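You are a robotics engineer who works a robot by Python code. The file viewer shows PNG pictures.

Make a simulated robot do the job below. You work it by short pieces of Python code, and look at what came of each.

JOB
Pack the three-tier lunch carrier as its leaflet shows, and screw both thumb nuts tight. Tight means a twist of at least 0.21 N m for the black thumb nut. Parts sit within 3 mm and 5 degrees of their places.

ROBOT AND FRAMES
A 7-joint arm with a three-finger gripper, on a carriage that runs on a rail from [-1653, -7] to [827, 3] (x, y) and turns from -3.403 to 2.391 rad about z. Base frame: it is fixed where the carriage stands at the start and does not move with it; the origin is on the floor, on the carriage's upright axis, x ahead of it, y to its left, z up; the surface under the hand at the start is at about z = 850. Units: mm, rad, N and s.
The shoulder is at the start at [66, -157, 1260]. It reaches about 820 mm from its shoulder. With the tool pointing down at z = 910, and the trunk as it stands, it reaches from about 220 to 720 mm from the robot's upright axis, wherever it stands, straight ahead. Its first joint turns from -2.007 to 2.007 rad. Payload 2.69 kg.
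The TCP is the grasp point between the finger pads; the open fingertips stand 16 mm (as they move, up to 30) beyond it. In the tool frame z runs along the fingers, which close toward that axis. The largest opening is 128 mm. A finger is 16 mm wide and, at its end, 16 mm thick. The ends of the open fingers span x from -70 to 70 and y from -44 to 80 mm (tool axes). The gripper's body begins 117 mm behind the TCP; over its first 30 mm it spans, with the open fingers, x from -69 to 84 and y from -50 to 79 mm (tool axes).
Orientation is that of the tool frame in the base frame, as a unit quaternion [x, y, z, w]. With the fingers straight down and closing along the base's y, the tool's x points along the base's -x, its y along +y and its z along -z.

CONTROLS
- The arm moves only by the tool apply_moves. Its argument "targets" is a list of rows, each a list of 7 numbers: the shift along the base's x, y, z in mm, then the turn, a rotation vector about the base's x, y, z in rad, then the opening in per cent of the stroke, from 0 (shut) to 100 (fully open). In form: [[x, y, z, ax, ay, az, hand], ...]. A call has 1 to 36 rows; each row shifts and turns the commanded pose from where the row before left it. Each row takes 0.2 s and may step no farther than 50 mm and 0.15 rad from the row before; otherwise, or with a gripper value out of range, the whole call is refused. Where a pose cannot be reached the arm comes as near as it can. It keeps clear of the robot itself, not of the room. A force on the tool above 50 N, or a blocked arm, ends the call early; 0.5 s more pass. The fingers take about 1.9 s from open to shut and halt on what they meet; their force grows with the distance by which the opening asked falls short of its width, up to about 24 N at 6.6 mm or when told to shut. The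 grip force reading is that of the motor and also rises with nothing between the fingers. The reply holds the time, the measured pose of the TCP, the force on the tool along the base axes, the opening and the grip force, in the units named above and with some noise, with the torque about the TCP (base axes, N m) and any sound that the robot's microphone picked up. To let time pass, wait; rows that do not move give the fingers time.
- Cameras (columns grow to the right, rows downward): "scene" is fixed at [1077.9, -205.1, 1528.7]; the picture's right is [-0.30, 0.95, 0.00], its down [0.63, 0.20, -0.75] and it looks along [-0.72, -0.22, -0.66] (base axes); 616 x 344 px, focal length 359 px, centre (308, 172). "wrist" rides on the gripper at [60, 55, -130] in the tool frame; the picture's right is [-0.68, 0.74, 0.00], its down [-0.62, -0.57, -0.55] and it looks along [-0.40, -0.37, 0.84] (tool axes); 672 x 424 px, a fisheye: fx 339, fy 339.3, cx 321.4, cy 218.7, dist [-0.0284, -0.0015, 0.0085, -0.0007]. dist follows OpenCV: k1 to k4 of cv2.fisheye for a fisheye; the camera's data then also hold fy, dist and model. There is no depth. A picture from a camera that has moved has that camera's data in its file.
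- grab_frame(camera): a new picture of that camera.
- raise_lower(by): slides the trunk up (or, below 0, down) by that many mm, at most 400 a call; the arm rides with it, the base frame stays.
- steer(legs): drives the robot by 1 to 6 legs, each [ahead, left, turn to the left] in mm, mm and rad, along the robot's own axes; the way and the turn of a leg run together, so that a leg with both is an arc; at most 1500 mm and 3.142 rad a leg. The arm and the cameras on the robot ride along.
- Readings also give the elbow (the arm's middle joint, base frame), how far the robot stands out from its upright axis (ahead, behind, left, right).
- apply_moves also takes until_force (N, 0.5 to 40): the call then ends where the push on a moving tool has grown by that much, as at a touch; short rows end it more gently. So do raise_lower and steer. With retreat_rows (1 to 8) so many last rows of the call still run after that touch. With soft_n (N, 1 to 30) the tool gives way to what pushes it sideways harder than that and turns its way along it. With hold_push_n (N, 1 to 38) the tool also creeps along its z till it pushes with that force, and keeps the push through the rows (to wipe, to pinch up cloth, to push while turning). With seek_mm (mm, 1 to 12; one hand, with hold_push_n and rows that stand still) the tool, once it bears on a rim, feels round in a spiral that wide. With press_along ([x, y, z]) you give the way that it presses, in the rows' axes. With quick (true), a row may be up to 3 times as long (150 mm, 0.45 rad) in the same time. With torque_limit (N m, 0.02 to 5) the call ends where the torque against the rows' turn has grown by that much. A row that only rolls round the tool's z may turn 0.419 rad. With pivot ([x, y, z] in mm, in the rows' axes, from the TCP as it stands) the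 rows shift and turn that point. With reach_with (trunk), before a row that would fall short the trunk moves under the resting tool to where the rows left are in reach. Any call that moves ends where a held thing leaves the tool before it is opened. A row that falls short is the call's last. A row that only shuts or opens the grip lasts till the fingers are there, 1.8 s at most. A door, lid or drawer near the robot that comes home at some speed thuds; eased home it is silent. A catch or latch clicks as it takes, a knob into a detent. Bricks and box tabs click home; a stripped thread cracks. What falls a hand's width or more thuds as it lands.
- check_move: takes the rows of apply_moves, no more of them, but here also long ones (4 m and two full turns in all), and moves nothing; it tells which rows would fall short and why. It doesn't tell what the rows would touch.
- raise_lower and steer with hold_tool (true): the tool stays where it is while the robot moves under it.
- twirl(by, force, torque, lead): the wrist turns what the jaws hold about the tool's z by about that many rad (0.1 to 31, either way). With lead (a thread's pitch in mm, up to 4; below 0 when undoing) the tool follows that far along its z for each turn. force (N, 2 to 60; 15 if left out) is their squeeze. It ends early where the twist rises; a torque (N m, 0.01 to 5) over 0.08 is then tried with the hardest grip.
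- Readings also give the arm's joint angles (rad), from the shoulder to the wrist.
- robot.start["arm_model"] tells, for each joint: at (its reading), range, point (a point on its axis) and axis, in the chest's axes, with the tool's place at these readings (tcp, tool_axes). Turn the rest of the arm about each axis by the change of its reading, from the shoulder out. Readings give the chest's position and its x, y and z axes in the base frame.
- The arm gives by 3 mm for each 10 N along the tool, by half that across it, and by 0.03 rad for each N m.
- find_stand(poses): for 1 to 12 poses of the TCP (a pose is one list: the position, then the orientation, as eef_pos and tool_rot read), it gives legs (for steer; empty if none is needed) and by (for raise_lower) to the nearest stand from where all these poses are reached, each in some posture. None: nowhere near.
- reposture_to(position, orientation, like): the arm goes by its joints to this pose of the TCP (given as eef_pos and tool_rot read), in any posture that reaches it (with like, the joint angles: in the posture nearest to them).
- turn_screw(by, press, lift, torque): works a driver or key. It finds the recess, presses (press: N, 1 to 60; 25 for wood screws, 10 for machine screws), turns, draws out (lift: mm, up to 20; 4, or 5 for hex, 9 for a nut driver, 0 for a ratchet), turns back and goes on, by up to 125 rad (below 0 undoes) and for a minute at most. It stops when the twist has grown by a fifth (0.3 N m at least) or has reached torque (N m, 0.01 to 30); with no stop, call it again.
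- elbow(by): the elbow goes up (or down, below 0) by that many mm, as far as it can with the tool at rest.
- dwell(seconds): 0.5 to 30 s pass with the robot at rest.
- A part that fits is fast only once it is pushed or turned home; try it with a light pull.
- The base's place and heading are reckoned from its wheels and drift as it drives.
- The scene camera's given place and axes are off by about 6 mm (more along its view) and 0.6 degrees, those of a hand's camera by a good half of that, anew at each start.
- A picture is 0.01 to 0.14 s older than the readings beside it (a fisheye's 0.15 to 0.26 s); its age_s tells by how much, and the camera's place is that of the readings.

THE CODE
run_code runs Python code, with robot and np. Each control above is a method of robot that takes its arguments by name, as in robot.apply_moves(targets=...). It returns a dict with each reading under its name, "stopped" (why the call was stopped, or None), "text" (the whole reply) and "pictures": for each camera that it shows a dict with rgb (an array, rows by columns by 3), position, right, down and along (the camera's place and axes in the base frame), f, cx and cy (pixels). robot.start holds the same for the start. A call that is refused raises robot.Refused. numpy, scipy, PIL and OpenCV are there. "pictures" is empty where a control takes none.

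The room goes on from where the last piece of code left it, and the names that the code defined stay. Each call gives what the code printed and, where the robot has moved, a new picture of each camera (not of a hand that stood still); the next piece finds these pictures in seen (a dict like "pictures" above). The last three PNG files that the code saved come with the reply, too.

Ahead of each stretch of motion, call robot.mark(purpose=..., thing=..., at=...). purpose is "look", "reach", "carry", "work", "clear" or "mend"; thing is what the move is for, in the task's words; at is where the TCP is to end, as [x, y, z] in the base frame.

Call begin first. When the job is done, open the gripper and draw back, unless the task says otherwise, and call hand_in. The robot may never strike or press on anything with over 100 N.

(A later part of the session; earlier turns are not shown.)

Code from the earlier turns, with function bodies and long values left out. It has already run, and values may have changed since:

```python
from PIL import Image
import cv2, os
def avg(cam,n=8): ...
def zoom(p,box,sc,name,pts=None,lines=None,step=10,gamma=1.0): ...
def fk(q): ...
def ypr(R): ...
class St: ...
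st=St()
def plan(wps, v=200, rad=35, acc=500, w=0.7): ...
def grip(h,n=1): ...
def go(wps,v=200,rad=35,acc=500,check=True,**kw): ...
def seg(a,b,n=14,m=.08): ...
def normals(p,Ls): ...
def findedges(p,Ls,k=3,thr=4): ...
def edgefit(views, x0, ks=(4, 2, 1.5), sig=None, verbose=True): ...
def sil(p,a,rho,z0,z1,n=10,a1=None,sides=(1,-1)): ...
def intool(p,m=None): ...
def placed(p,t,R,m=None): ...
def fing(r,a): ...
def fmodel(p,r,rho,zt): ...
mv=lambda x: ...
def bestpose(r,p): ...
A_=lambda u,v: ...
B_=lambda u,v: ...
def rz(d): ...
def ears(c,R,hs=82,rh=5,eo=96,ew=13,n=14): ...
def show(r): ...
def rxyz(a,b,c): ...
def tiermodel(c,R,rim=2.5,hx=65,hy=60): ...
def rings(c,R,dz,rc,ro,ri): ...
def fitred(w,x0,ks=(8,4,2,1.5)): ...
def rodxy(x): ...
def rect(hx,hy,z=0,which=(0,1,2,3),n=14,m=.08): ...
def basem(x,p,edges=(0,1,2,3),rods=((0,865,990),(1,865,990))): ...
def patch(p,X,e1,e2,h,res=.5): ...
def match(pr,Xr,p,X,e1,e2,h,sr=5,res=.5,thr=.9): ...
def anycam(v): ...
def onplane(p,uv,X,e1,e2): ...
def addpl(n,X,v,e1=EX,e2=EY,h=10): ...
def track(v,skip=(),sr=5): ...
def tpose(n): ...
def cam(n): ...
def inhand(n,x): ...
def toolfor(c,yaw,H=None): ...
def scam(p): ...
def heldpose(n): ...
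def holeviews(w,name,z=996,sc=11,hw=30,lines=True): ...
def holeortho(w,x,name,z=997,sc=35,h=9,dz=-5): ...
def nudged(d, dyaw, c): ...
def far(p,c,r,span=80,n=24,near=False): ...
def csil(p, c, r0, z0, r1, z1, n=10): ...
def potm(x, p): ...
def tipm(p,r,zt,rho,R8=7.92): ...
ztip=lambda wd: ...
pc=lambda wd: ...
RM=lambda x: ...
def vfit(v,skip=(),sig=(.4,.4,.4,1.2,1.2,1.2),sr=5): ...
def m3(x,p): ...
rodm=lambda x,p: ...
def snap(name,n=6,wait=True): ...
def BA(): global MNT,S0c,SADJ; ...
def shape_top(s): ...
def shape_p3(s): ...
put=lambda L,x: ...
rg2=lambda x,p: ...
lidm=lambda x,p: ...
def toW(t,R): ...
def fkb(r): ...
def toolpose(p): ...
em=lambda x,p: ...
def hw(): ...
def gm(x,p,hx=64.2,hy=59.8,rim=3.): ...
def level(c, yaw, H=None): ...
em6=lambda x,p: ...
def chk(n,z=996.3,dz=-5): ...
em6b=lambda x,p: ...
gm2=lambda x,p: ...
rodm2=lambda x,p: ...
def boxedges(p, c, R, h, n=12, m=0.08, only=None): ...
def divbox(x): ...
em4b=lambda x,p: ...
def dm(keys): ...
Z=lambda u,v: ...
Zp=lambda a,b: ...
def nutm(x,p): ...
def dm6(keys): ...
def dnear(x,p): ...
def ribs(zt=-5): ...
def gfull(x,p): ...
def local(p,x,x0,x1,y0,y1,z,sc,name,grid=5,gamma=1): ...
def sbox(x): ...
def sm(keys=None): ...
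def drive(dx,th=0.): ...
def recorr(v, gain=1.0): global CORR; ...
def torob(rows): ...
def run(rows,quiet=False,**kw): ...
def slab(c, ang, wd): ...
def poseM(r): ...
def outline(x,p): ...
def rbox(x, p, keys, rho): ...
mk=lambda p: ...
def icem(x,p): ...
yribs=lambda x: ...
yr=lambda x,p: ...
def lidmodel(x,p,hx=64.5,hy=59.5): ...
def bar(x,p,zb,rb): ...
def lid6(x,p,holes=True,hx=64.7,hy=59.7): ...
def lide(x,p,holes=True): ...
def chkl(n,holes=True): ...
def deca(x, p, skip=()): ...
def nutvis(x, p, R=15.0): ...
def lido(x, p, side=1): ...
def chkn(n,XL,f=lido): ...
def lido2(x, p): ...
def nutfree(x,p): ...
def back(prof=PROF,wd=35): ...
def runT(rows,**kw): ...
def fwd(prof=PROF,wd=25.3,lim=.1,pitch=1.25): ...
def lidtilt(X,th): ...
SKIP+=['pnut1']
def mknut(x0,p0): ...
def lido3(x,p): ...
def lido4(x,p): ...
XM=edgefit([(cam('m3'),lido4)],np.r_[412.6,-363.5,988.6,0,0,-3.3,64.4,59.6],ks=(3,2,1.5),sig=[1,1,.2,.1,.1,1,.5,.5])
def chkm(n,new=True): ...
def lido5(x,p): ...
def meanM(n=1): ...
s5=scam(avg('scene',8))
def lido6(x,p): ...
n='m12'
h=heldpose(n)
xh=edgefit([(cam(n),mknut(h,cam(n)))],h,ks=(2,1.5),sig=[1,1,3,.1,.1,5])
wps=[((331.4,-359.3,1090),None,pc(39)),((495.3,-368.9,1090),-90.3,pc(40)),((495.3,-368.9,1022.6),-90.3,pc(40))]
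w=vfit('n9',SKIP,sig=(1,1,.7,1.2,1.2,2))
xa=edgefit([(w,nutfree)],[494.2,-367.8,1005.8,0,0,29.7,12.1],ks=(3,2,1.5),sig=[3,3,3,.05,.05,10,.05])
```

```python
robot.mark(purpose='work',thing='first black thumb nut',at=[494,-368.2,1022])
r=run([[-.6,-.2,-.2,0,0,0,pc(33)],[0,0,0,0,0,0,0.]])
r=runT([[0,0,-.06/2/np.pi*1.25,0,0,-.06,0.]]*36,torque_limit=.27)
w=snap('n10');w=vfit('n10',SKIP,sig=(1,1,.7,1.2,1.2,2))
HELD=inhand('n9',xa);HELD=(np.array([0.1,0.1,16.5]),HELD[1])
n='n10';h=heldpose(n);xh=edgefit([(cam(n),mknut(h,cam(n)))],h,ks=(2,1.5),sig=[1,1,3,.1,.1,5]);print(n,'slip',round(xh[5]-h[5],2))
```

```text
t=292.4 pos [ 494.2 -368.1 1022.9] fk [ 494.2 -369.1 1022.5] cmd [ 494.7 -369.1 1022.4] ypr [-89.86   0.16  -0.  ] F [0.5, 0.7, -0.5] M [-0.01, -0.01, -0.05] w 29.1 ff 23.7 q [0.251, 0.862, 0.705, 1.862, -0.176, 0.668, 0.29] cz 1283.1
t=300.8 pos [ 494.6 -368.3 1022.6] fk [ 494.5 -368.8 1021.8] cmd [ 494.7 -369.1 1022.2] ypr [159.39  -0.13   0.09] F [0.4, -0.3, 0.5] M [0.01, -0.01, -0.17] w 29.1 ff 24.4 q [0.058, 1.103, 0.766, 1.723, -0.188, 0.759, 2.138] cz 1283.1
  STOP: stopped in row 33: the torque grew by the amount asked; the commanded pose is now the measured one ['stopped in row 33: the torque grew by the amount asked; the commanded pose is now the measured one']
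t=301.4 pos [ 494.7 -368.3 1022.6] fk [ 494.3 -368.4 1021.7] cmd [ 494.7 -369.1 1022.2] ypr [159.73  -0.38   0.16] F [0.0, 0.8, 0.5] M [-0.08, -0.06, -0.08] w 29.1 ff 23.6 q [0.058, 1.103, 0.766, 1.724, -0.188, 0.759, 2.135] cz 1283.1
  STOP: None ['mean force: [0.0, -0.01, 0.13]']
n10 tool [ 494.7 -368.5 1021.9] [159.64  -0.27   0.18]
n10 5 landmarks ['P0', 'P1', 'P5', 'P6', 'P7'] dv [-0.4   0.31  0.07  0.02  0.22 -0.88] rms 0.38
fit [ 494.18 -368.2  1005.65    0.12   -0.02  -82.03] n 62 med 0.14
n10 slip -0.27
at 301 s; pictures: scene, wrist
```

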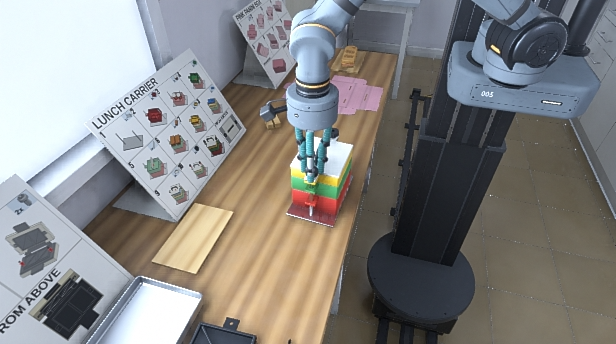

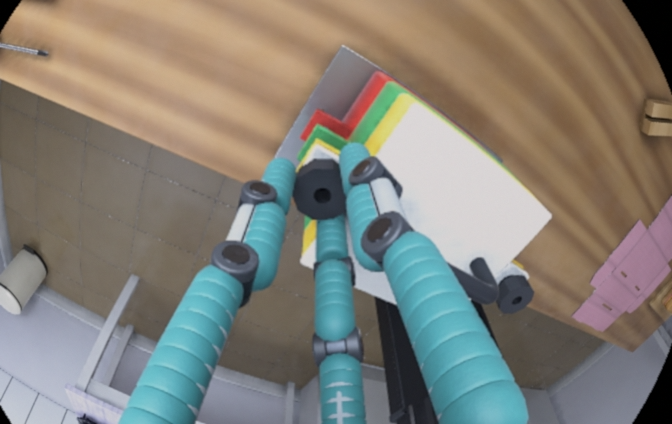

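```python
r=runT([[0,0,0,0,0,-.03,0.]]*5+[[0,0,0,0,0,0,0.]],torque_limit=.75)
w=snap('n11');w=vfit('n11',SKIP,sig=(1,1,.7,1.2,1.2,2))
n='n11';h=heldpose(n);xh=edgefit([(cam(n),mknut(h,cam(n)))],h,ks=(2,1.5),sig=[1,1,3,.1,.1,5]);print(n,'slip',round(xh[5]-h[5],2))
for n in('n10','n11'):
    for y0 in (-123.9,-114,-134): xq=edgefit([(cam(n),nutfree)],[330.3,-358.4,1005.8,0,0,y0,12.1],ks=(3,2,1.5),sig=[3,3,.3,.05,.05,20,.05])
zoom(w,(480,250,550,325),10,'a.png',lines=nutfree(xq,w),gamma=.6)
s6=scam(avg('scene',8))
A=zoom(s5,(280,120,360,230),7,None);B=zoom(s6,(280,120,360,230),7,None);Image.fromarray(np.hstack([A,B,np.clip(128+2*(B.astype(int)-A),0,255).astype(np.uint8)])).save('b.png')
```

```text
t=303.4 pos [ 494.6 -368.3 1022.6] fk [ 494.4 -368.7 1021.8] cmd [ 494.7 -369.1 1022.2] ypr [152.02  -0.22  -0.06] F [0.5, -0.3, -0.2] M [-0.09, 0.0, 0.26] w 29.1 ff 23.6 q [0.045, 1.117, 0.77, 1.714, -0.192, 0.764, 2.265] cz 1283.1
t=303.9 pos [ 494.6 -368.3 1022.6] fk [ 494.1 -368.  1021.4] cmd [ 494.7 -369.1 1022.2] ypr [151.88  -0.22  -0.06] F [0.9, -0.8, -0.8] M [0.0, 0.06, 0.18] w 29.1 ff 23.7 q [0.044, 1.119, 0.77, 1.716, -0.19, 0.763, 2.267] cz 1283.1
  STOP: None ['mean force: [-0.06, 0.06, 0.02]']
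n11 tool [ 494.3 -368.1 1021.9] [151.86  -0.23   0.07]
n11 4 landmarks ['P0', 'P5', 'P6', 'P7'] dv [-0.12 -0.09 -0.3  -0.04 -0.43  0.44] rms 0.18
fit [ 494.12 -368.27 1005.32    0.1    -0.1   -89.2 ] n 63 med 0.13
n11 slip 0.28
fit [ 330.59 -358.57 1006.01   -0.     -0.   -124.06   12.12] n 81 med 0.09
fit [ 330.47 -358.5  1005.93   -0.     -0.   -120.27   12.12] n 80 med 0.11
fit [ 330.61 -358.58 1006.01   -0.     -0.01 -125.56   12.12] n 86 med 0.09
fit [ 330.68 -358.7  1005.84   -0.01    0.   -122.92   12.11] n 88 med 0.1
fit [ 330.68 -358.64 1005.82   -0.01    0.01 -122.35   12.11] n 88 med 0.11
fit [ 331.11 -358.88 1006.16   -0.01    0.   -123.76   12.13] n 88 med 0.11
at 304 s; pictures: scene, wrist, a.png, b.png
```

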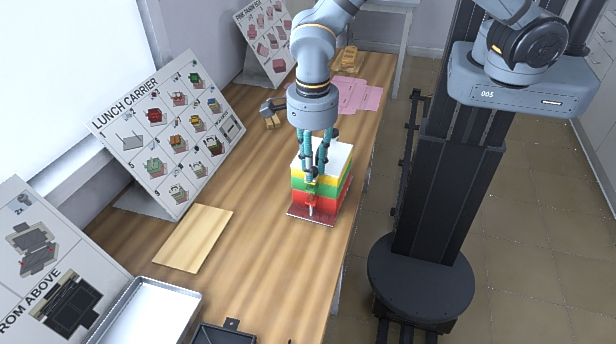

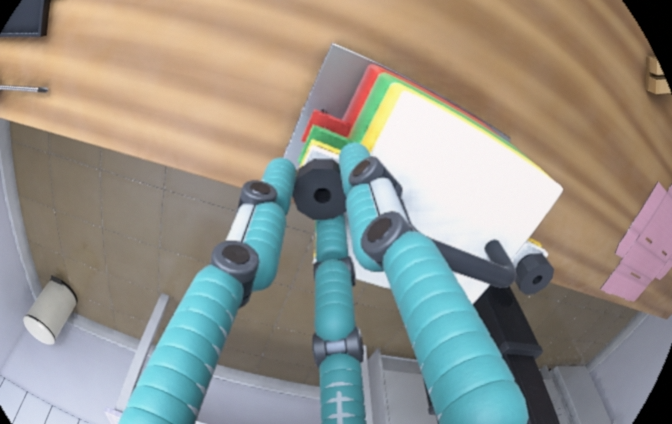

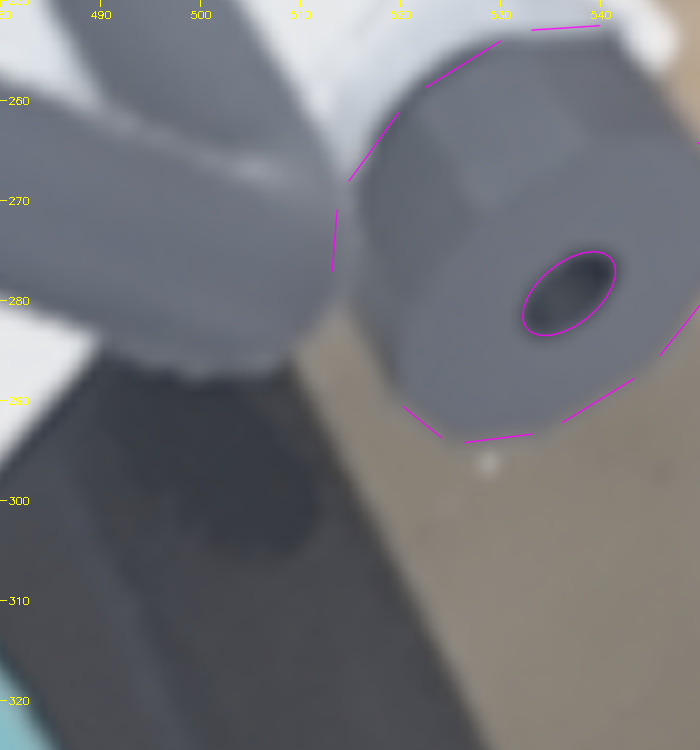

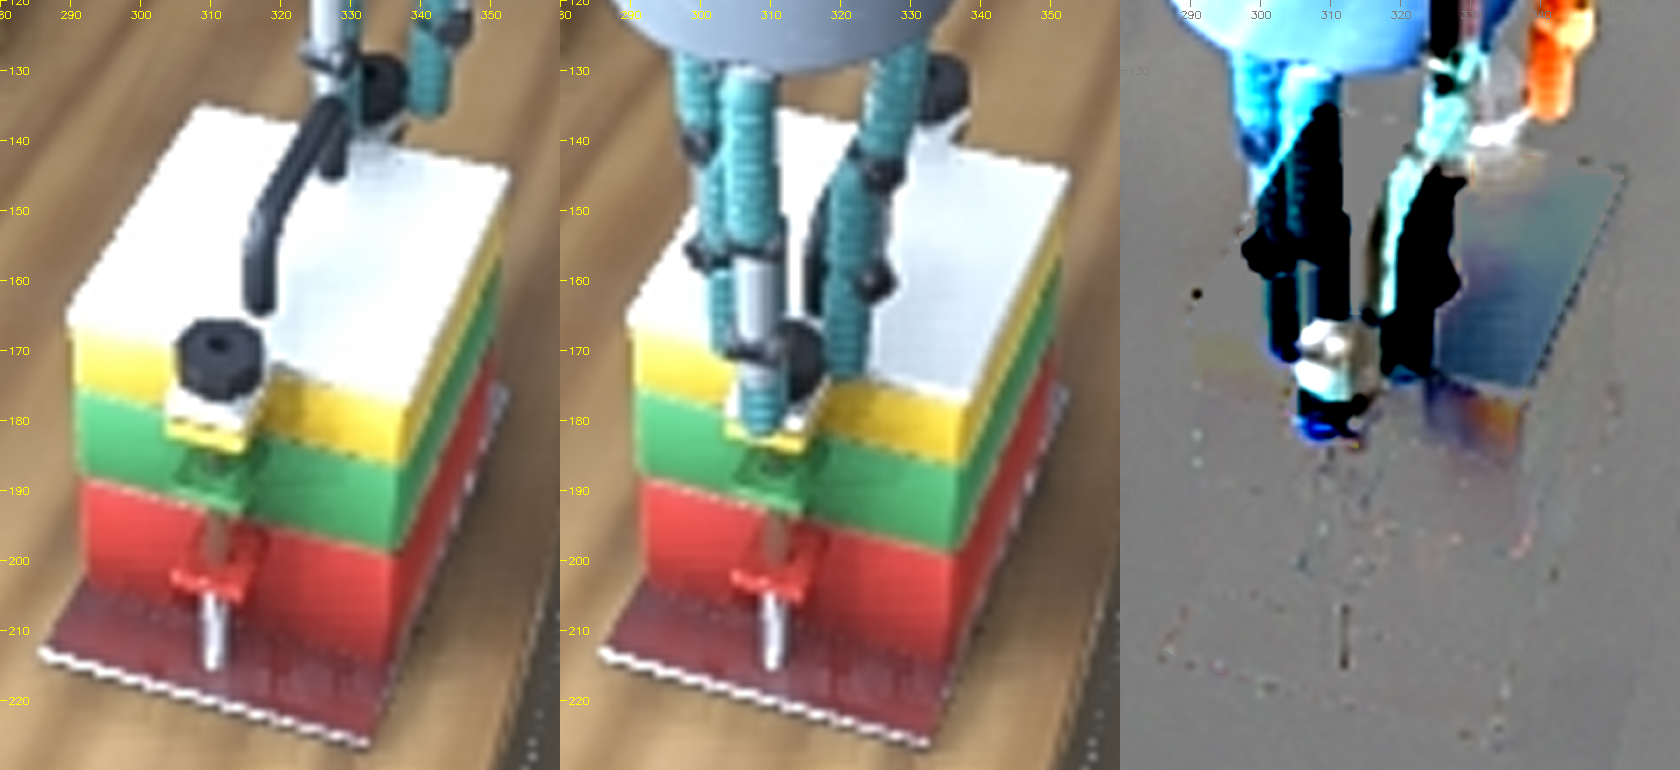

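```python
r=runT([[0,0,0,0,0,-.035,0.]]*6+[[0,0,0,0,0,0,0.]],torque_limit=.42)
w=snap('n12');w=vfit('n12',SKIP,sig=(1,1,.7,1.2,1.2,2))
n='n12';h=heldpose(n);xh=edgefit([(cam(n),mknut(h,cam(n)))],h,ks=(2,1.5),sig=[1,1,3,.1,.1,10]);print(n,'slip',round(xh[5]-h[5],2));print(r['text'])
```

```text
t=307.1 pos [ 494.6 -368.3 1022.6] fk [ 494.4 -368.3 1021.9] cmd [ 494.7 -369.1 1022.2] ypr [139.91  -0.25   0.03] F [0.1, -0.2, 0.4] M [0.03, -0.02, 0.24] w 28.9 ff 24.1 q [0.024, 1.141, 0.775, 1.702, -0.194, 0.77, 2.473] cz 1283.1
t=307.6 pos [ 494.6 -368.3 1022.6] fk [ 494.  -368.3 1021.8] cmd [ 494.7 -369.1 1022.2] ypr [139.76  -0.25   0.03] F [-0.5, -0.3, 0.5] M [-0.06, 0.04, 0.16] w 28.9 ff 23.9 q [0.023, 1.143, 0.775, 1.702, -0.194, 0.77, 2.475] cz 1283.1
  STOP: None ['mean force: [-0.59, -0.53, 0.38]']
n12 tool [ 494.5 -368.3 1022. ] [139.78  -0.26  -0.01]
n12 3 landmarks ['P5', 'P6', 'P7'] dv [ 0.19 -0.18 -0.18 -0.11 -0.34  0.38] rms 0.22
fit [ 494.61 -368.74 1005.76    0.12   -0.13  -99.12] n 63 med 0.08
n12 slip 2.44
time_s: 307.1
eef_pos: [494.1, -367.8, 1022.6]
tool_rot: [0.94, -0.342, 0.002, -0.001]
contact_force: [0.1, -0.2, 0.4]
moment: [0.03, -0.02, 0.24]
gripper_width: 28.9
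finger_force: 24.1
joint angles: [0.024, 1.141, 0.775, 1.702, -0.194, 0.77, 2.473]
elbow: [424.0, -209.9, 1463.8]
joints allow a turn about the tool's z of: [0.524, -5.76]
trunk travel left (down, up): [-901.0, 89.0]
robot x, y, heading: [118.5, -0.7, 0.005]
stands out: [920.0, 1980.0, 233.0, 472.0]
chest position: [117.5, -0.0, 1283.1]
chest axes: [[1.0, 0.0035, 0.0001], [-0.0035, 1.0, 0.0], [-0.0001, 0.0, 1.0]]
at 308 s; pictures: scene, wrist
```

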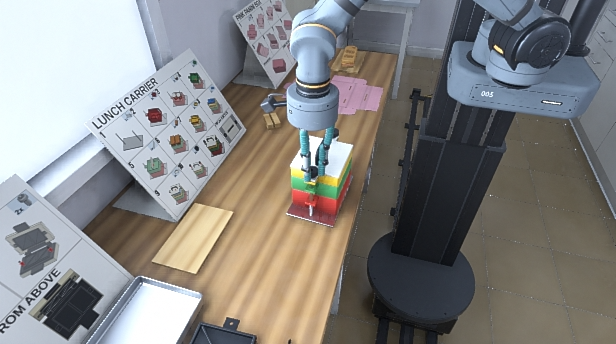

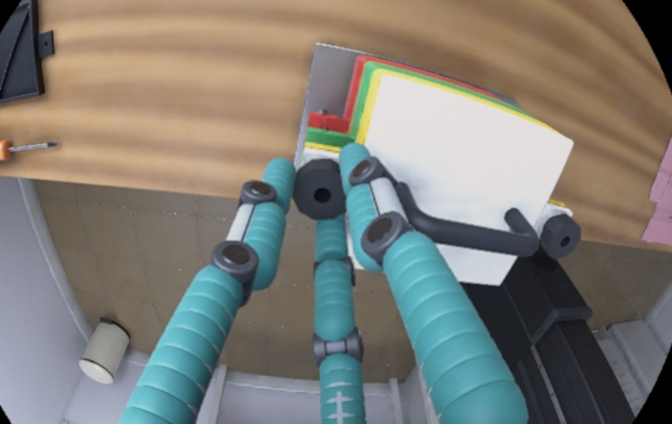

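```python
r=runT([[0,0,0,0,0,-.04,0.]]*7,torque_limit=.40)
w=snap('n13');w=vfit('n13',SKIP,sig=(1,1,.7,1.2,1.2,2))
n='n13'
for d in (2,8,14):
    h=heldpose(n);h0=h[5];h[5]+=d;xh=edgefit([(cam(n),mknut(h,cam(n)))],h,ks=(2,1.5),sig=[1,1,3,.1,.1,10]);print(n,'slip',round(xh[5]-h0,2))
A=[zoom(cam(k),(280,150,365,235),5,None,gamma=.6) for k in('n10','n12','n13')];Image.fromarray(np.hstack(A)).save('a.png')
```

```text
t=310.2 pos [ 494.1 -368.1 1022.6] fk [ 493.5 -368.1 1021.7] cmd [ 494.7 -369.1 1022.2] ypr [123.44  -0.15  -0.21] F [-0.2, -1.0, -0.1] M [0.02, 0.02, 0.19] w 29.5 ff 23.5 q [-0.002, 1.171, 0.784, 1.682, -0.202, 0.784, 2.756] cz 1283.1
t=310.7 pos [ 494.1 -368.1 1022.5] fk [ 494.  -368.2 1021.7] cmd [ 494.7 -369.1 1022.2] ypr [123.44  -0.15  -0.21] F [-0.8, -0.3, 0.8] M [-0.03, 0.02, 0.09] w 29.5 ff 23.9 q [-0.003, 1.171, 0.784, 1.682, -0.202, 0.782, 2.759] cz 1283.1
  STOP: None ['mean force: [-0.29, -0.53, 0.32]']
n13 tool [ 494.2 -368.2 1022. ] [123.4   -0.12  -0.16]
no landmarks
fit [ 494.52 -369.37 1007.19    0.04   -0.25 -115.82] n 64 med 0.23
n13 slip 2.13
fit [ 494.56 -369.07 1006.68    0.05   -0.25 -100.41] n 66 med 0.12
n13 slip 17.54
fit [ 494.61 -368.74 1006.06    0.04   -0.23  -98.54] n 65 med 0.11
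n13 slip 19.41
at 311 s; pictures: scene, wrist, a.png
```

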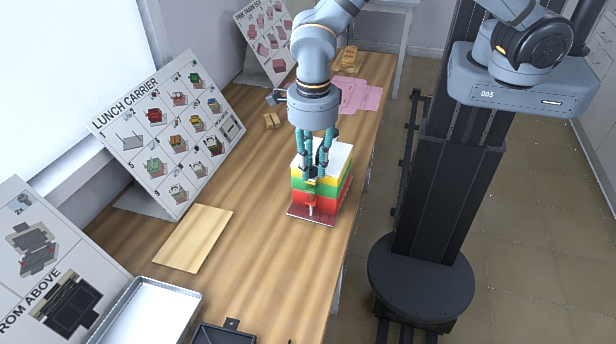

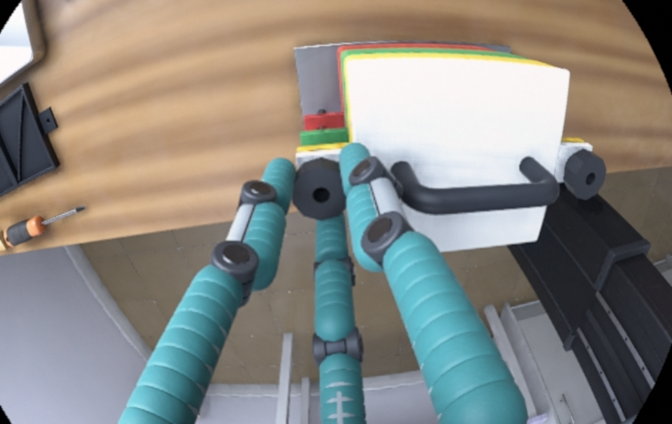

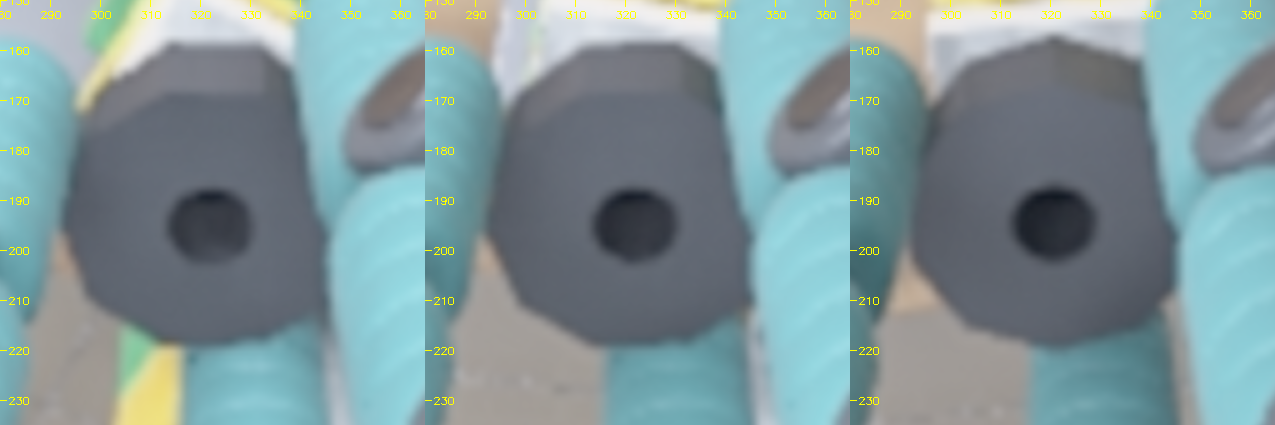

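```python
def mkfree(x0,p0):
    c=np.asarray(p0['position'])-x0[:3];ac=np.degrees(np.arctan2(c[1],c[0]));L=deca(np.r_[x0[:6],15,3.98],p0);near=[]
    for l in L[:-1]:
        d=l.mean(0)-x0[:3];near.append(abs((np.degrees(np.arctan2(d[1],d[0]))-ac+180)%360-180))
    def f(x,p):
        L=deca(np.r_[x[:6],x[6],3.98],p)
        return [L[-1]]+[l-([0,0,12.1] if a<85 else np.zeros(3)) for l,a in zip(L[:-1],near) if abs(a-85)>8]
    return f
def fitfree(n,x0):
    x0=np.r_[x0,15.];f=mkfree(x0,cam(n));x=edgefit([(cam(n),f)],x0,ks=(3,2,1.5,1.5,1.5,1.5),sig=[3,3,.1,.05,.05,30,1],verbose=False);return x,f
for n in('n11','n12','n13'):
    print(n,[np.round(fitfree(n,[330.5,-358.5,1005.8,0,0,y0])[0][[0,1,2,5,6]],1) for y0 in(-130,-124,-118)])
ims=[]
for n in('m12','n11','n12','n13'):
    im=local(cam(n),np.r_[330.5,-358.5,1005.8,0],-22,22,-22,22,0,8,None,grid=0,gamma=.55)
    for k in range(10):
        a=np.radians(-123.9+36*k);cv2.line(im,(int(176+8*16*np.cos(a)),int(176-8*16*np.sin(a))),(int(176+8*20*np.cos(a)),int(176-8*20*np.sin(a))),(255,0,255),1)
    ims.append(im)
Image.fromarray(np.hstack(ims)).save('a.png')
```

```text
n11 [array([ 330.7, -358.6, 1005.8, -121.8,   15. ]), array([ 330.6, -358.6, 1005.8, -121.9,   14.9]), array([ 330.6, -358.6, 1005.8, -123.5,   14.9])]
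n12 [array([ 330.6, -358.8, 1005.8, -122.9,   15. ]), array([ 330.6, -358.8, 1005.8, -122.8,   15. ]), array([ 330.7, -358.7, 1005.8, -122.7,   15. ])]
n13 [array([ 330.5, -358.6, 1005.8, -124.3,   15.1]), array([ 330.5, -358.6, 1005.8, -124.4,   15.1]), array([ 330.5, -358.5, 1005.8, -124.1,   15.1])]
at 311 s; pictures: a.png
```

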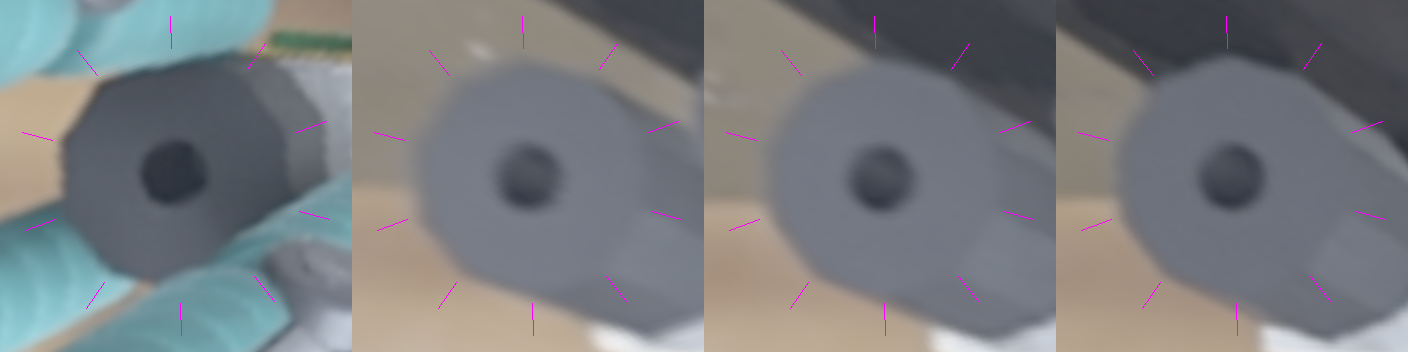

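```python
r=runT([[0,0,0,0,0,-.06,0.]])
w=snap('n14');w=vfit('n14',SKIP,sig=(1,1,.7,1.2,1.2,2))
for n in('n12','n13','n14'):
    h=heldpose(n);h[5]=-99;xh=edgefit([(cam(n),mknut(h,cam(n)))],h,ks=(2,1.5,1.5,1.5,1.5),sig=[1,1,3,.1,.1,10])
```

```text
t=311.2 pos [ 494.  -368.3 1022.6] fk [ 493.8 -368.3 1021.9] cmd [ 494.7 -369.1 1022.2] ypr [120.31  -0.36  -0.07] F [-2.3, -1.0, -0.4] M [-0.09, 0.14, 0.22] w 29.0 ff 23.2 q [-0.007, 1.178, 0.785, 1.679, -0.197, 0.784, 2.806] cz 1283.1
t=311.7 pos [ 494.  -368.3 1022.6] fk [ 493.8 -368.3 1021.9] cmd [ 494.7 -369.1 1022.2] ypr [120.05  -0.26  -0.02] F [-2.2, -1.3, 0.3] M [0.04, 0.12, 0.14] w 29.0 ff 24.0 q [-0.007, 1.178, 0.785, 1.679, -0.197, 0.784, 2.81] cz 1283.1
  STOP: None ['mean force: [-2.01, -0.53, 0.52]']
n14 tool [ 493.7 -368.4 1022.1] [120.03  -0.29  -0.08]
no landmarks
fit [ 494.62 -368.72 1005.73    0.13   -0.13  -98.87] n 63 med 0.1
fit [ 494.66 -368.58 1005.77    0.04   -0.24  -98.56] n 62 med 0.1
fit [ 494.15 -368.58 1005.94    0.14   -0.05  -99.69] n 60 med 0.1
at 312 s; pictures: scene, wrist
```

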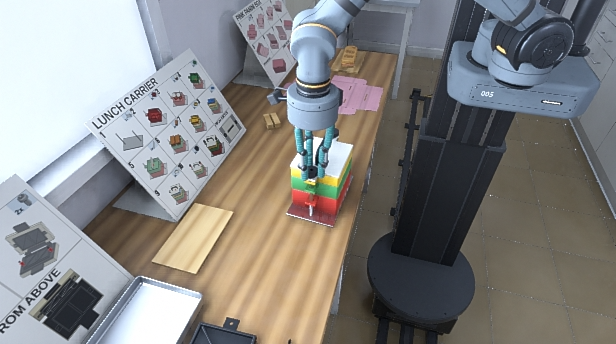

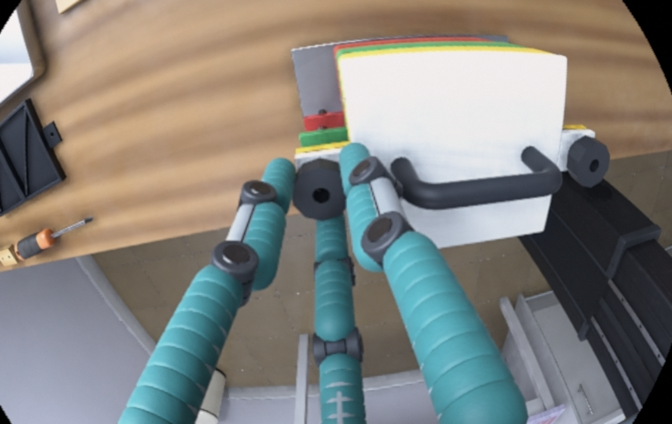

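```python
robot.mark(purpose='clear',thing='lunch carrier',at=[480,-368,1130])
grip(pc(35))
r=go([((494.7,-369.1,1085),None,pc(38)),((480,-368,1130),None,pc(70))],v=150,rad=20)
w=snap('z1');w=vfit('z1',SKIP,sig=(1,1,.7,1.2,1.2,2))
for n in('m11','m12'):
    for y0 in(-120,-128):
        h=np.r_[330.2,-358.3,1005.8,0,0,y0];xh=edgefit([(cam(n),mknut(h,cam(n)))],h,ks=(2,1.5,1.5,1.5,1.5,1.5),sig=[1,1,3,.1,.1,10])
for n in('n14','z1'):
    print(n,[np.round(fitfree(n,[330.5,-358.5,1005.8,0,0,y0])[0][[0,1,2,5,6]],1) for y0 in(-130,-124,-118)])
print([np.round(fitfree('z1',[494.4,-368.5,1005.8,0,0,y0])[0][[0,1,2,5,6]],1) for y0 in(-104,-99,-94)])
s7=scam(avg('scene',8));zoom(s7,(275,115,365,235),8,'a.png')
s0=np.asarray(robot.start['pictures']['scene']['rgb']);Image.fromarray(np.vstack([s0,np.clip(s7['rgb'],0,255).astype(np.uint8)])).resize((1232,1376),Image.BICUBIC).save('b.png')
zoom(w,(250,20,560,220),4,'c.png');
```

```text
t=312.4 pos [ 494.4 -368.2 1022.6] fk [ 494.8 -368.5 1022.2] cmd [ 494.7 -369.1 1022.2] ypr [119.9   -0.35  -0.07] F [-0.2, -0.2, 0.7] M [-0.03, -0.01, -0.03] w 34.7 ff 0.1 q [-0.009, 1.178, 0.785, 1.677, -0.199, 0.784, 2.815] cz 1283.1
  STOP: None ['mean force: [-0.41, -0.44, 0.02]']
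t=313.8 pos [ 480.2 -367.3 1130.7] fk [ 479.7 -366.9 1130.2] cmd [ 480. -368. 1130.] ypr [119.9   -0.31   0.08] F [0.4, 0.3, -0.8] M [-0.01, 0.04, 0.01] w 70.5 ff 0.0 q [0.068, 1.124, 0.52, 1.66, -0.3, 1.126, 2.693] cz 1283.1
t=314.3 pos [ 480.  -366.  1129.9] fk [ 479.6 -366.6 1129.6] cmd [ 480. -368. 1130.] ypr [119.9   -0.41   0.03] F [0.4, 1.0, -0.2] M [0.01, 0.01, 0.0] w 70.5 ff 0.0 q [0.066, 1.127, 0.52, 1.663, -0.297, 1.121, 2.691] cz 1283.1
  STOP: None ['mean force: [0.13, 0.09, 0.55]']
z1 tool [ 479.7 -366.4 1129.8] [119.87  -0.34   0.01]
z1 3 landmarks ['P5', 'P6', 'P7'] dv [-0.08  0.37  0.13  0.12  0.21 -0.84] rms 0.18
fit [ 329.67 -358.4  1005.98    0.     -0.02 -120.8 ] n 64 med 0.11
fit [ 329.69 -358.39 1006.01    0.     -0.02 -120.71] n 65 med 0.11
fit [ 330.18 -358.17 1005.74    0.01   -0.02 -123.86] n 62 med 0.11
fit [ 330.26 -358.09 1005.85   -0.     -0.01 -123.01] n 64 med 0.11
n14 [array([ 329.9, -358.2, 1005.8, -124.8,   15.1]), array([ 329.9, -358.2, 1005.8, -124.8,   15.1]), array([ 329.8, -358.2, 1005.8, -124.8,   15.1])]
z1 [array([ 331. , -358.4, 1005.8, -123.9,   14.8]), array([ 331. , -358.4, 1005.8, -123.8,   14.8]), array([ 331.1, -358.4, 1005.8, -123.5,   14.9])]
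[array([ 494.4, -368.3, 1005.8,  -98.5,   14.7]), array([ 494.5, -368.3, 1005.8,  -98.4,   14.7]), array([ 494.5, -368.3, 1005.8,  -98.2,   14.7])]
at 314 s; pictures: scene, wrist, a.png, b.png, c.png
```

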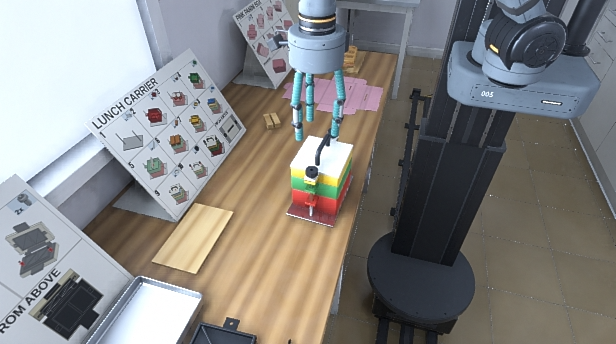

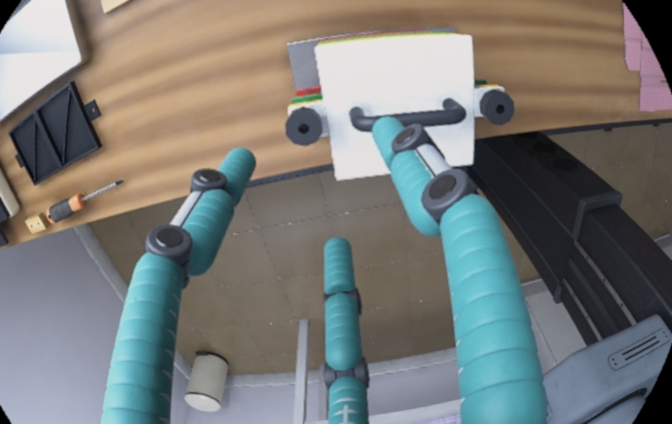

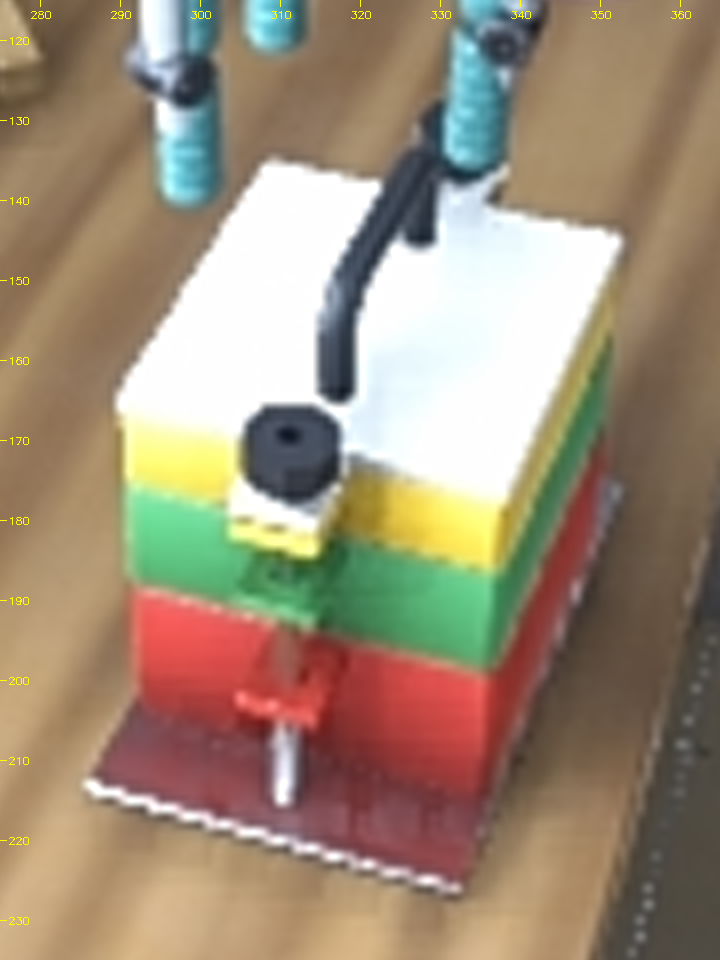

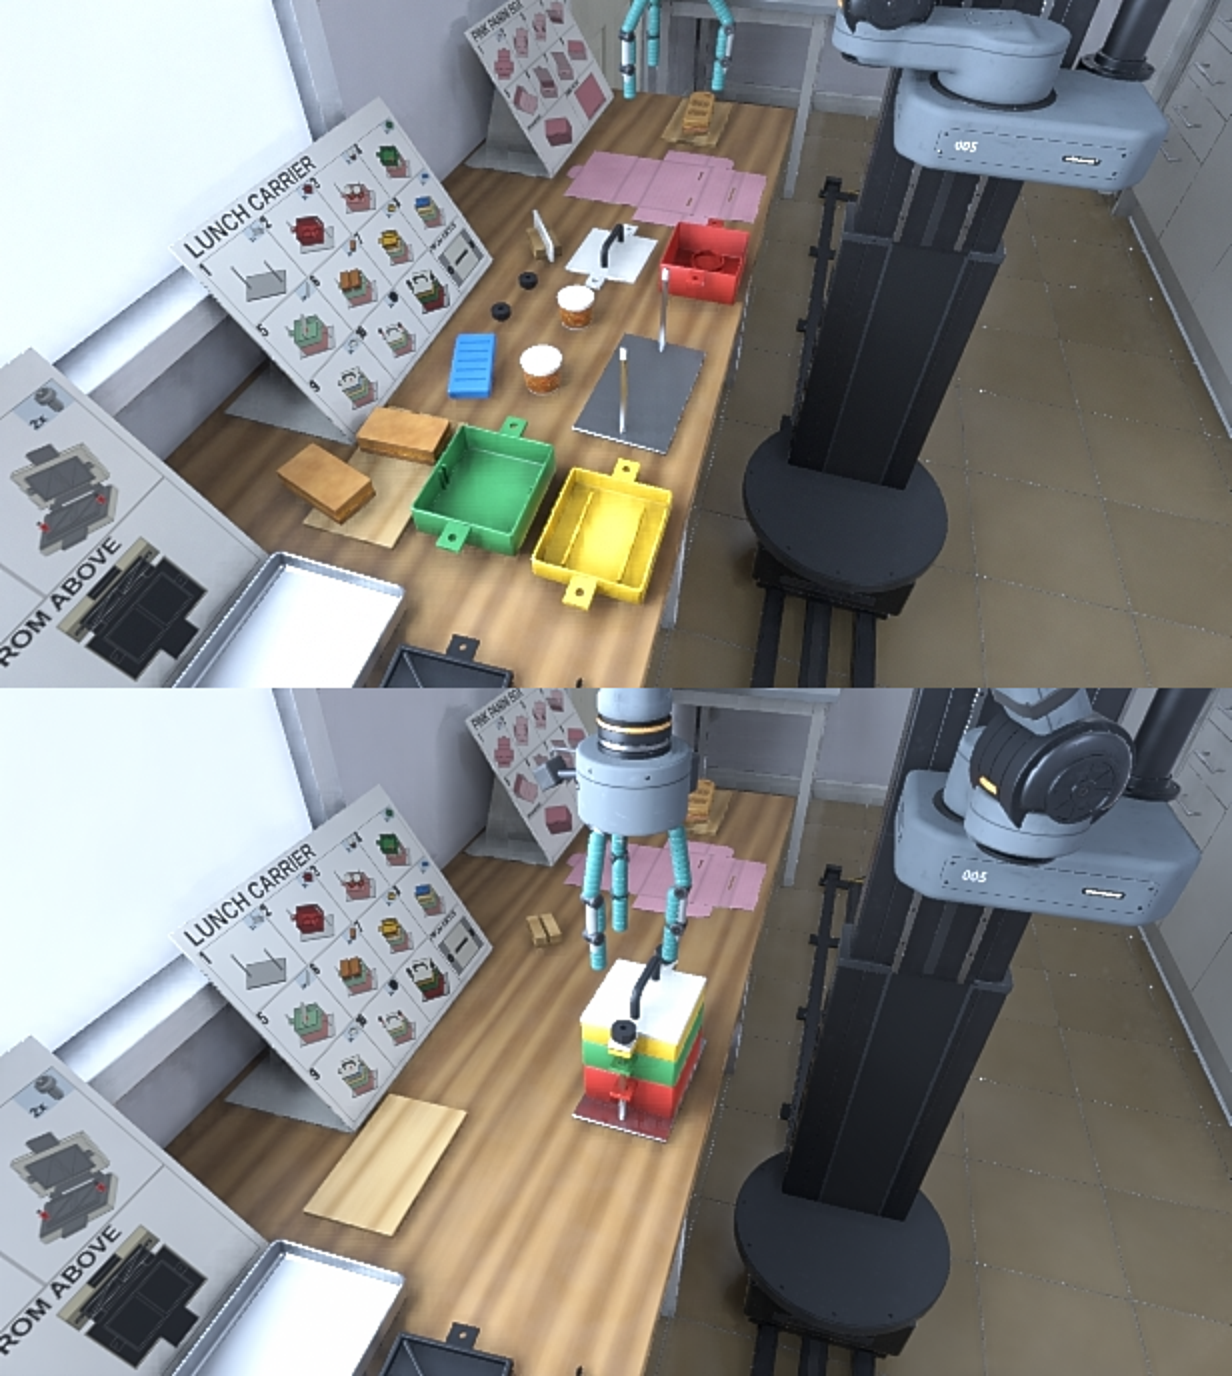

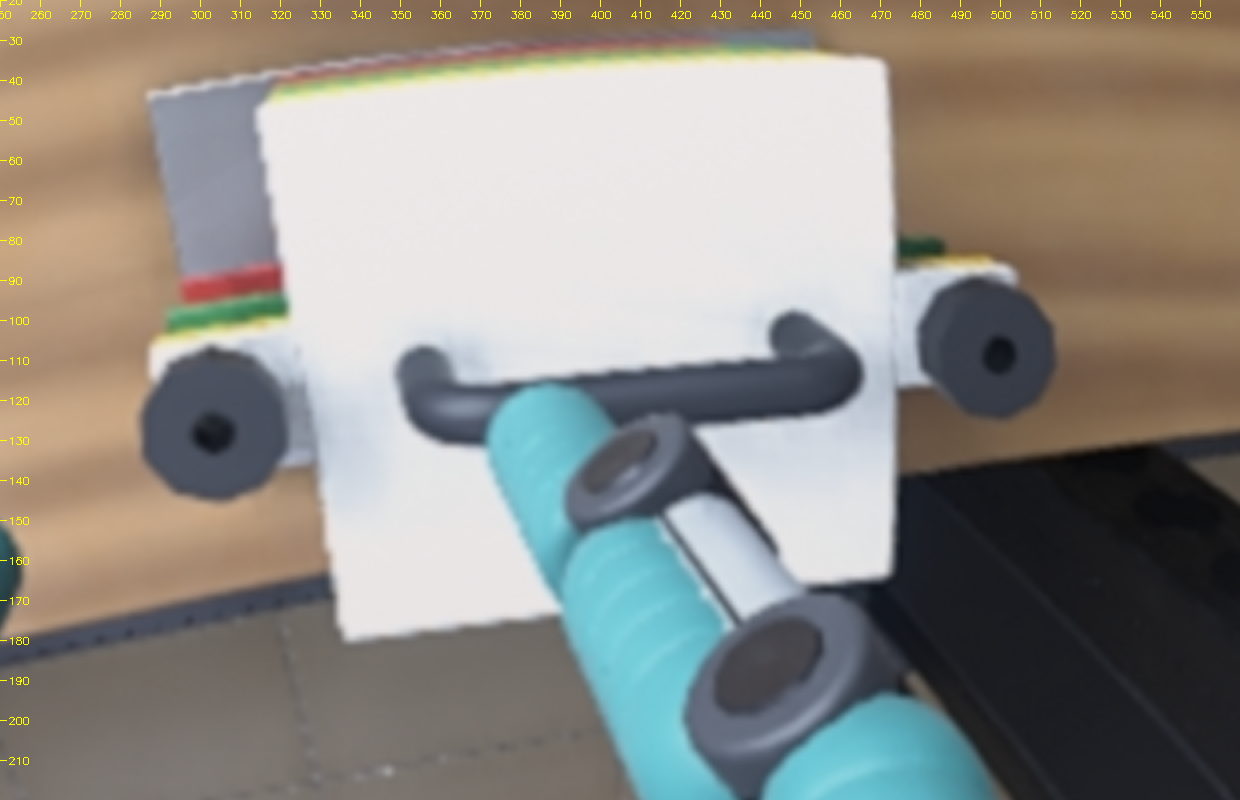

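Request:
hand_in()

```text
Handed in.
```

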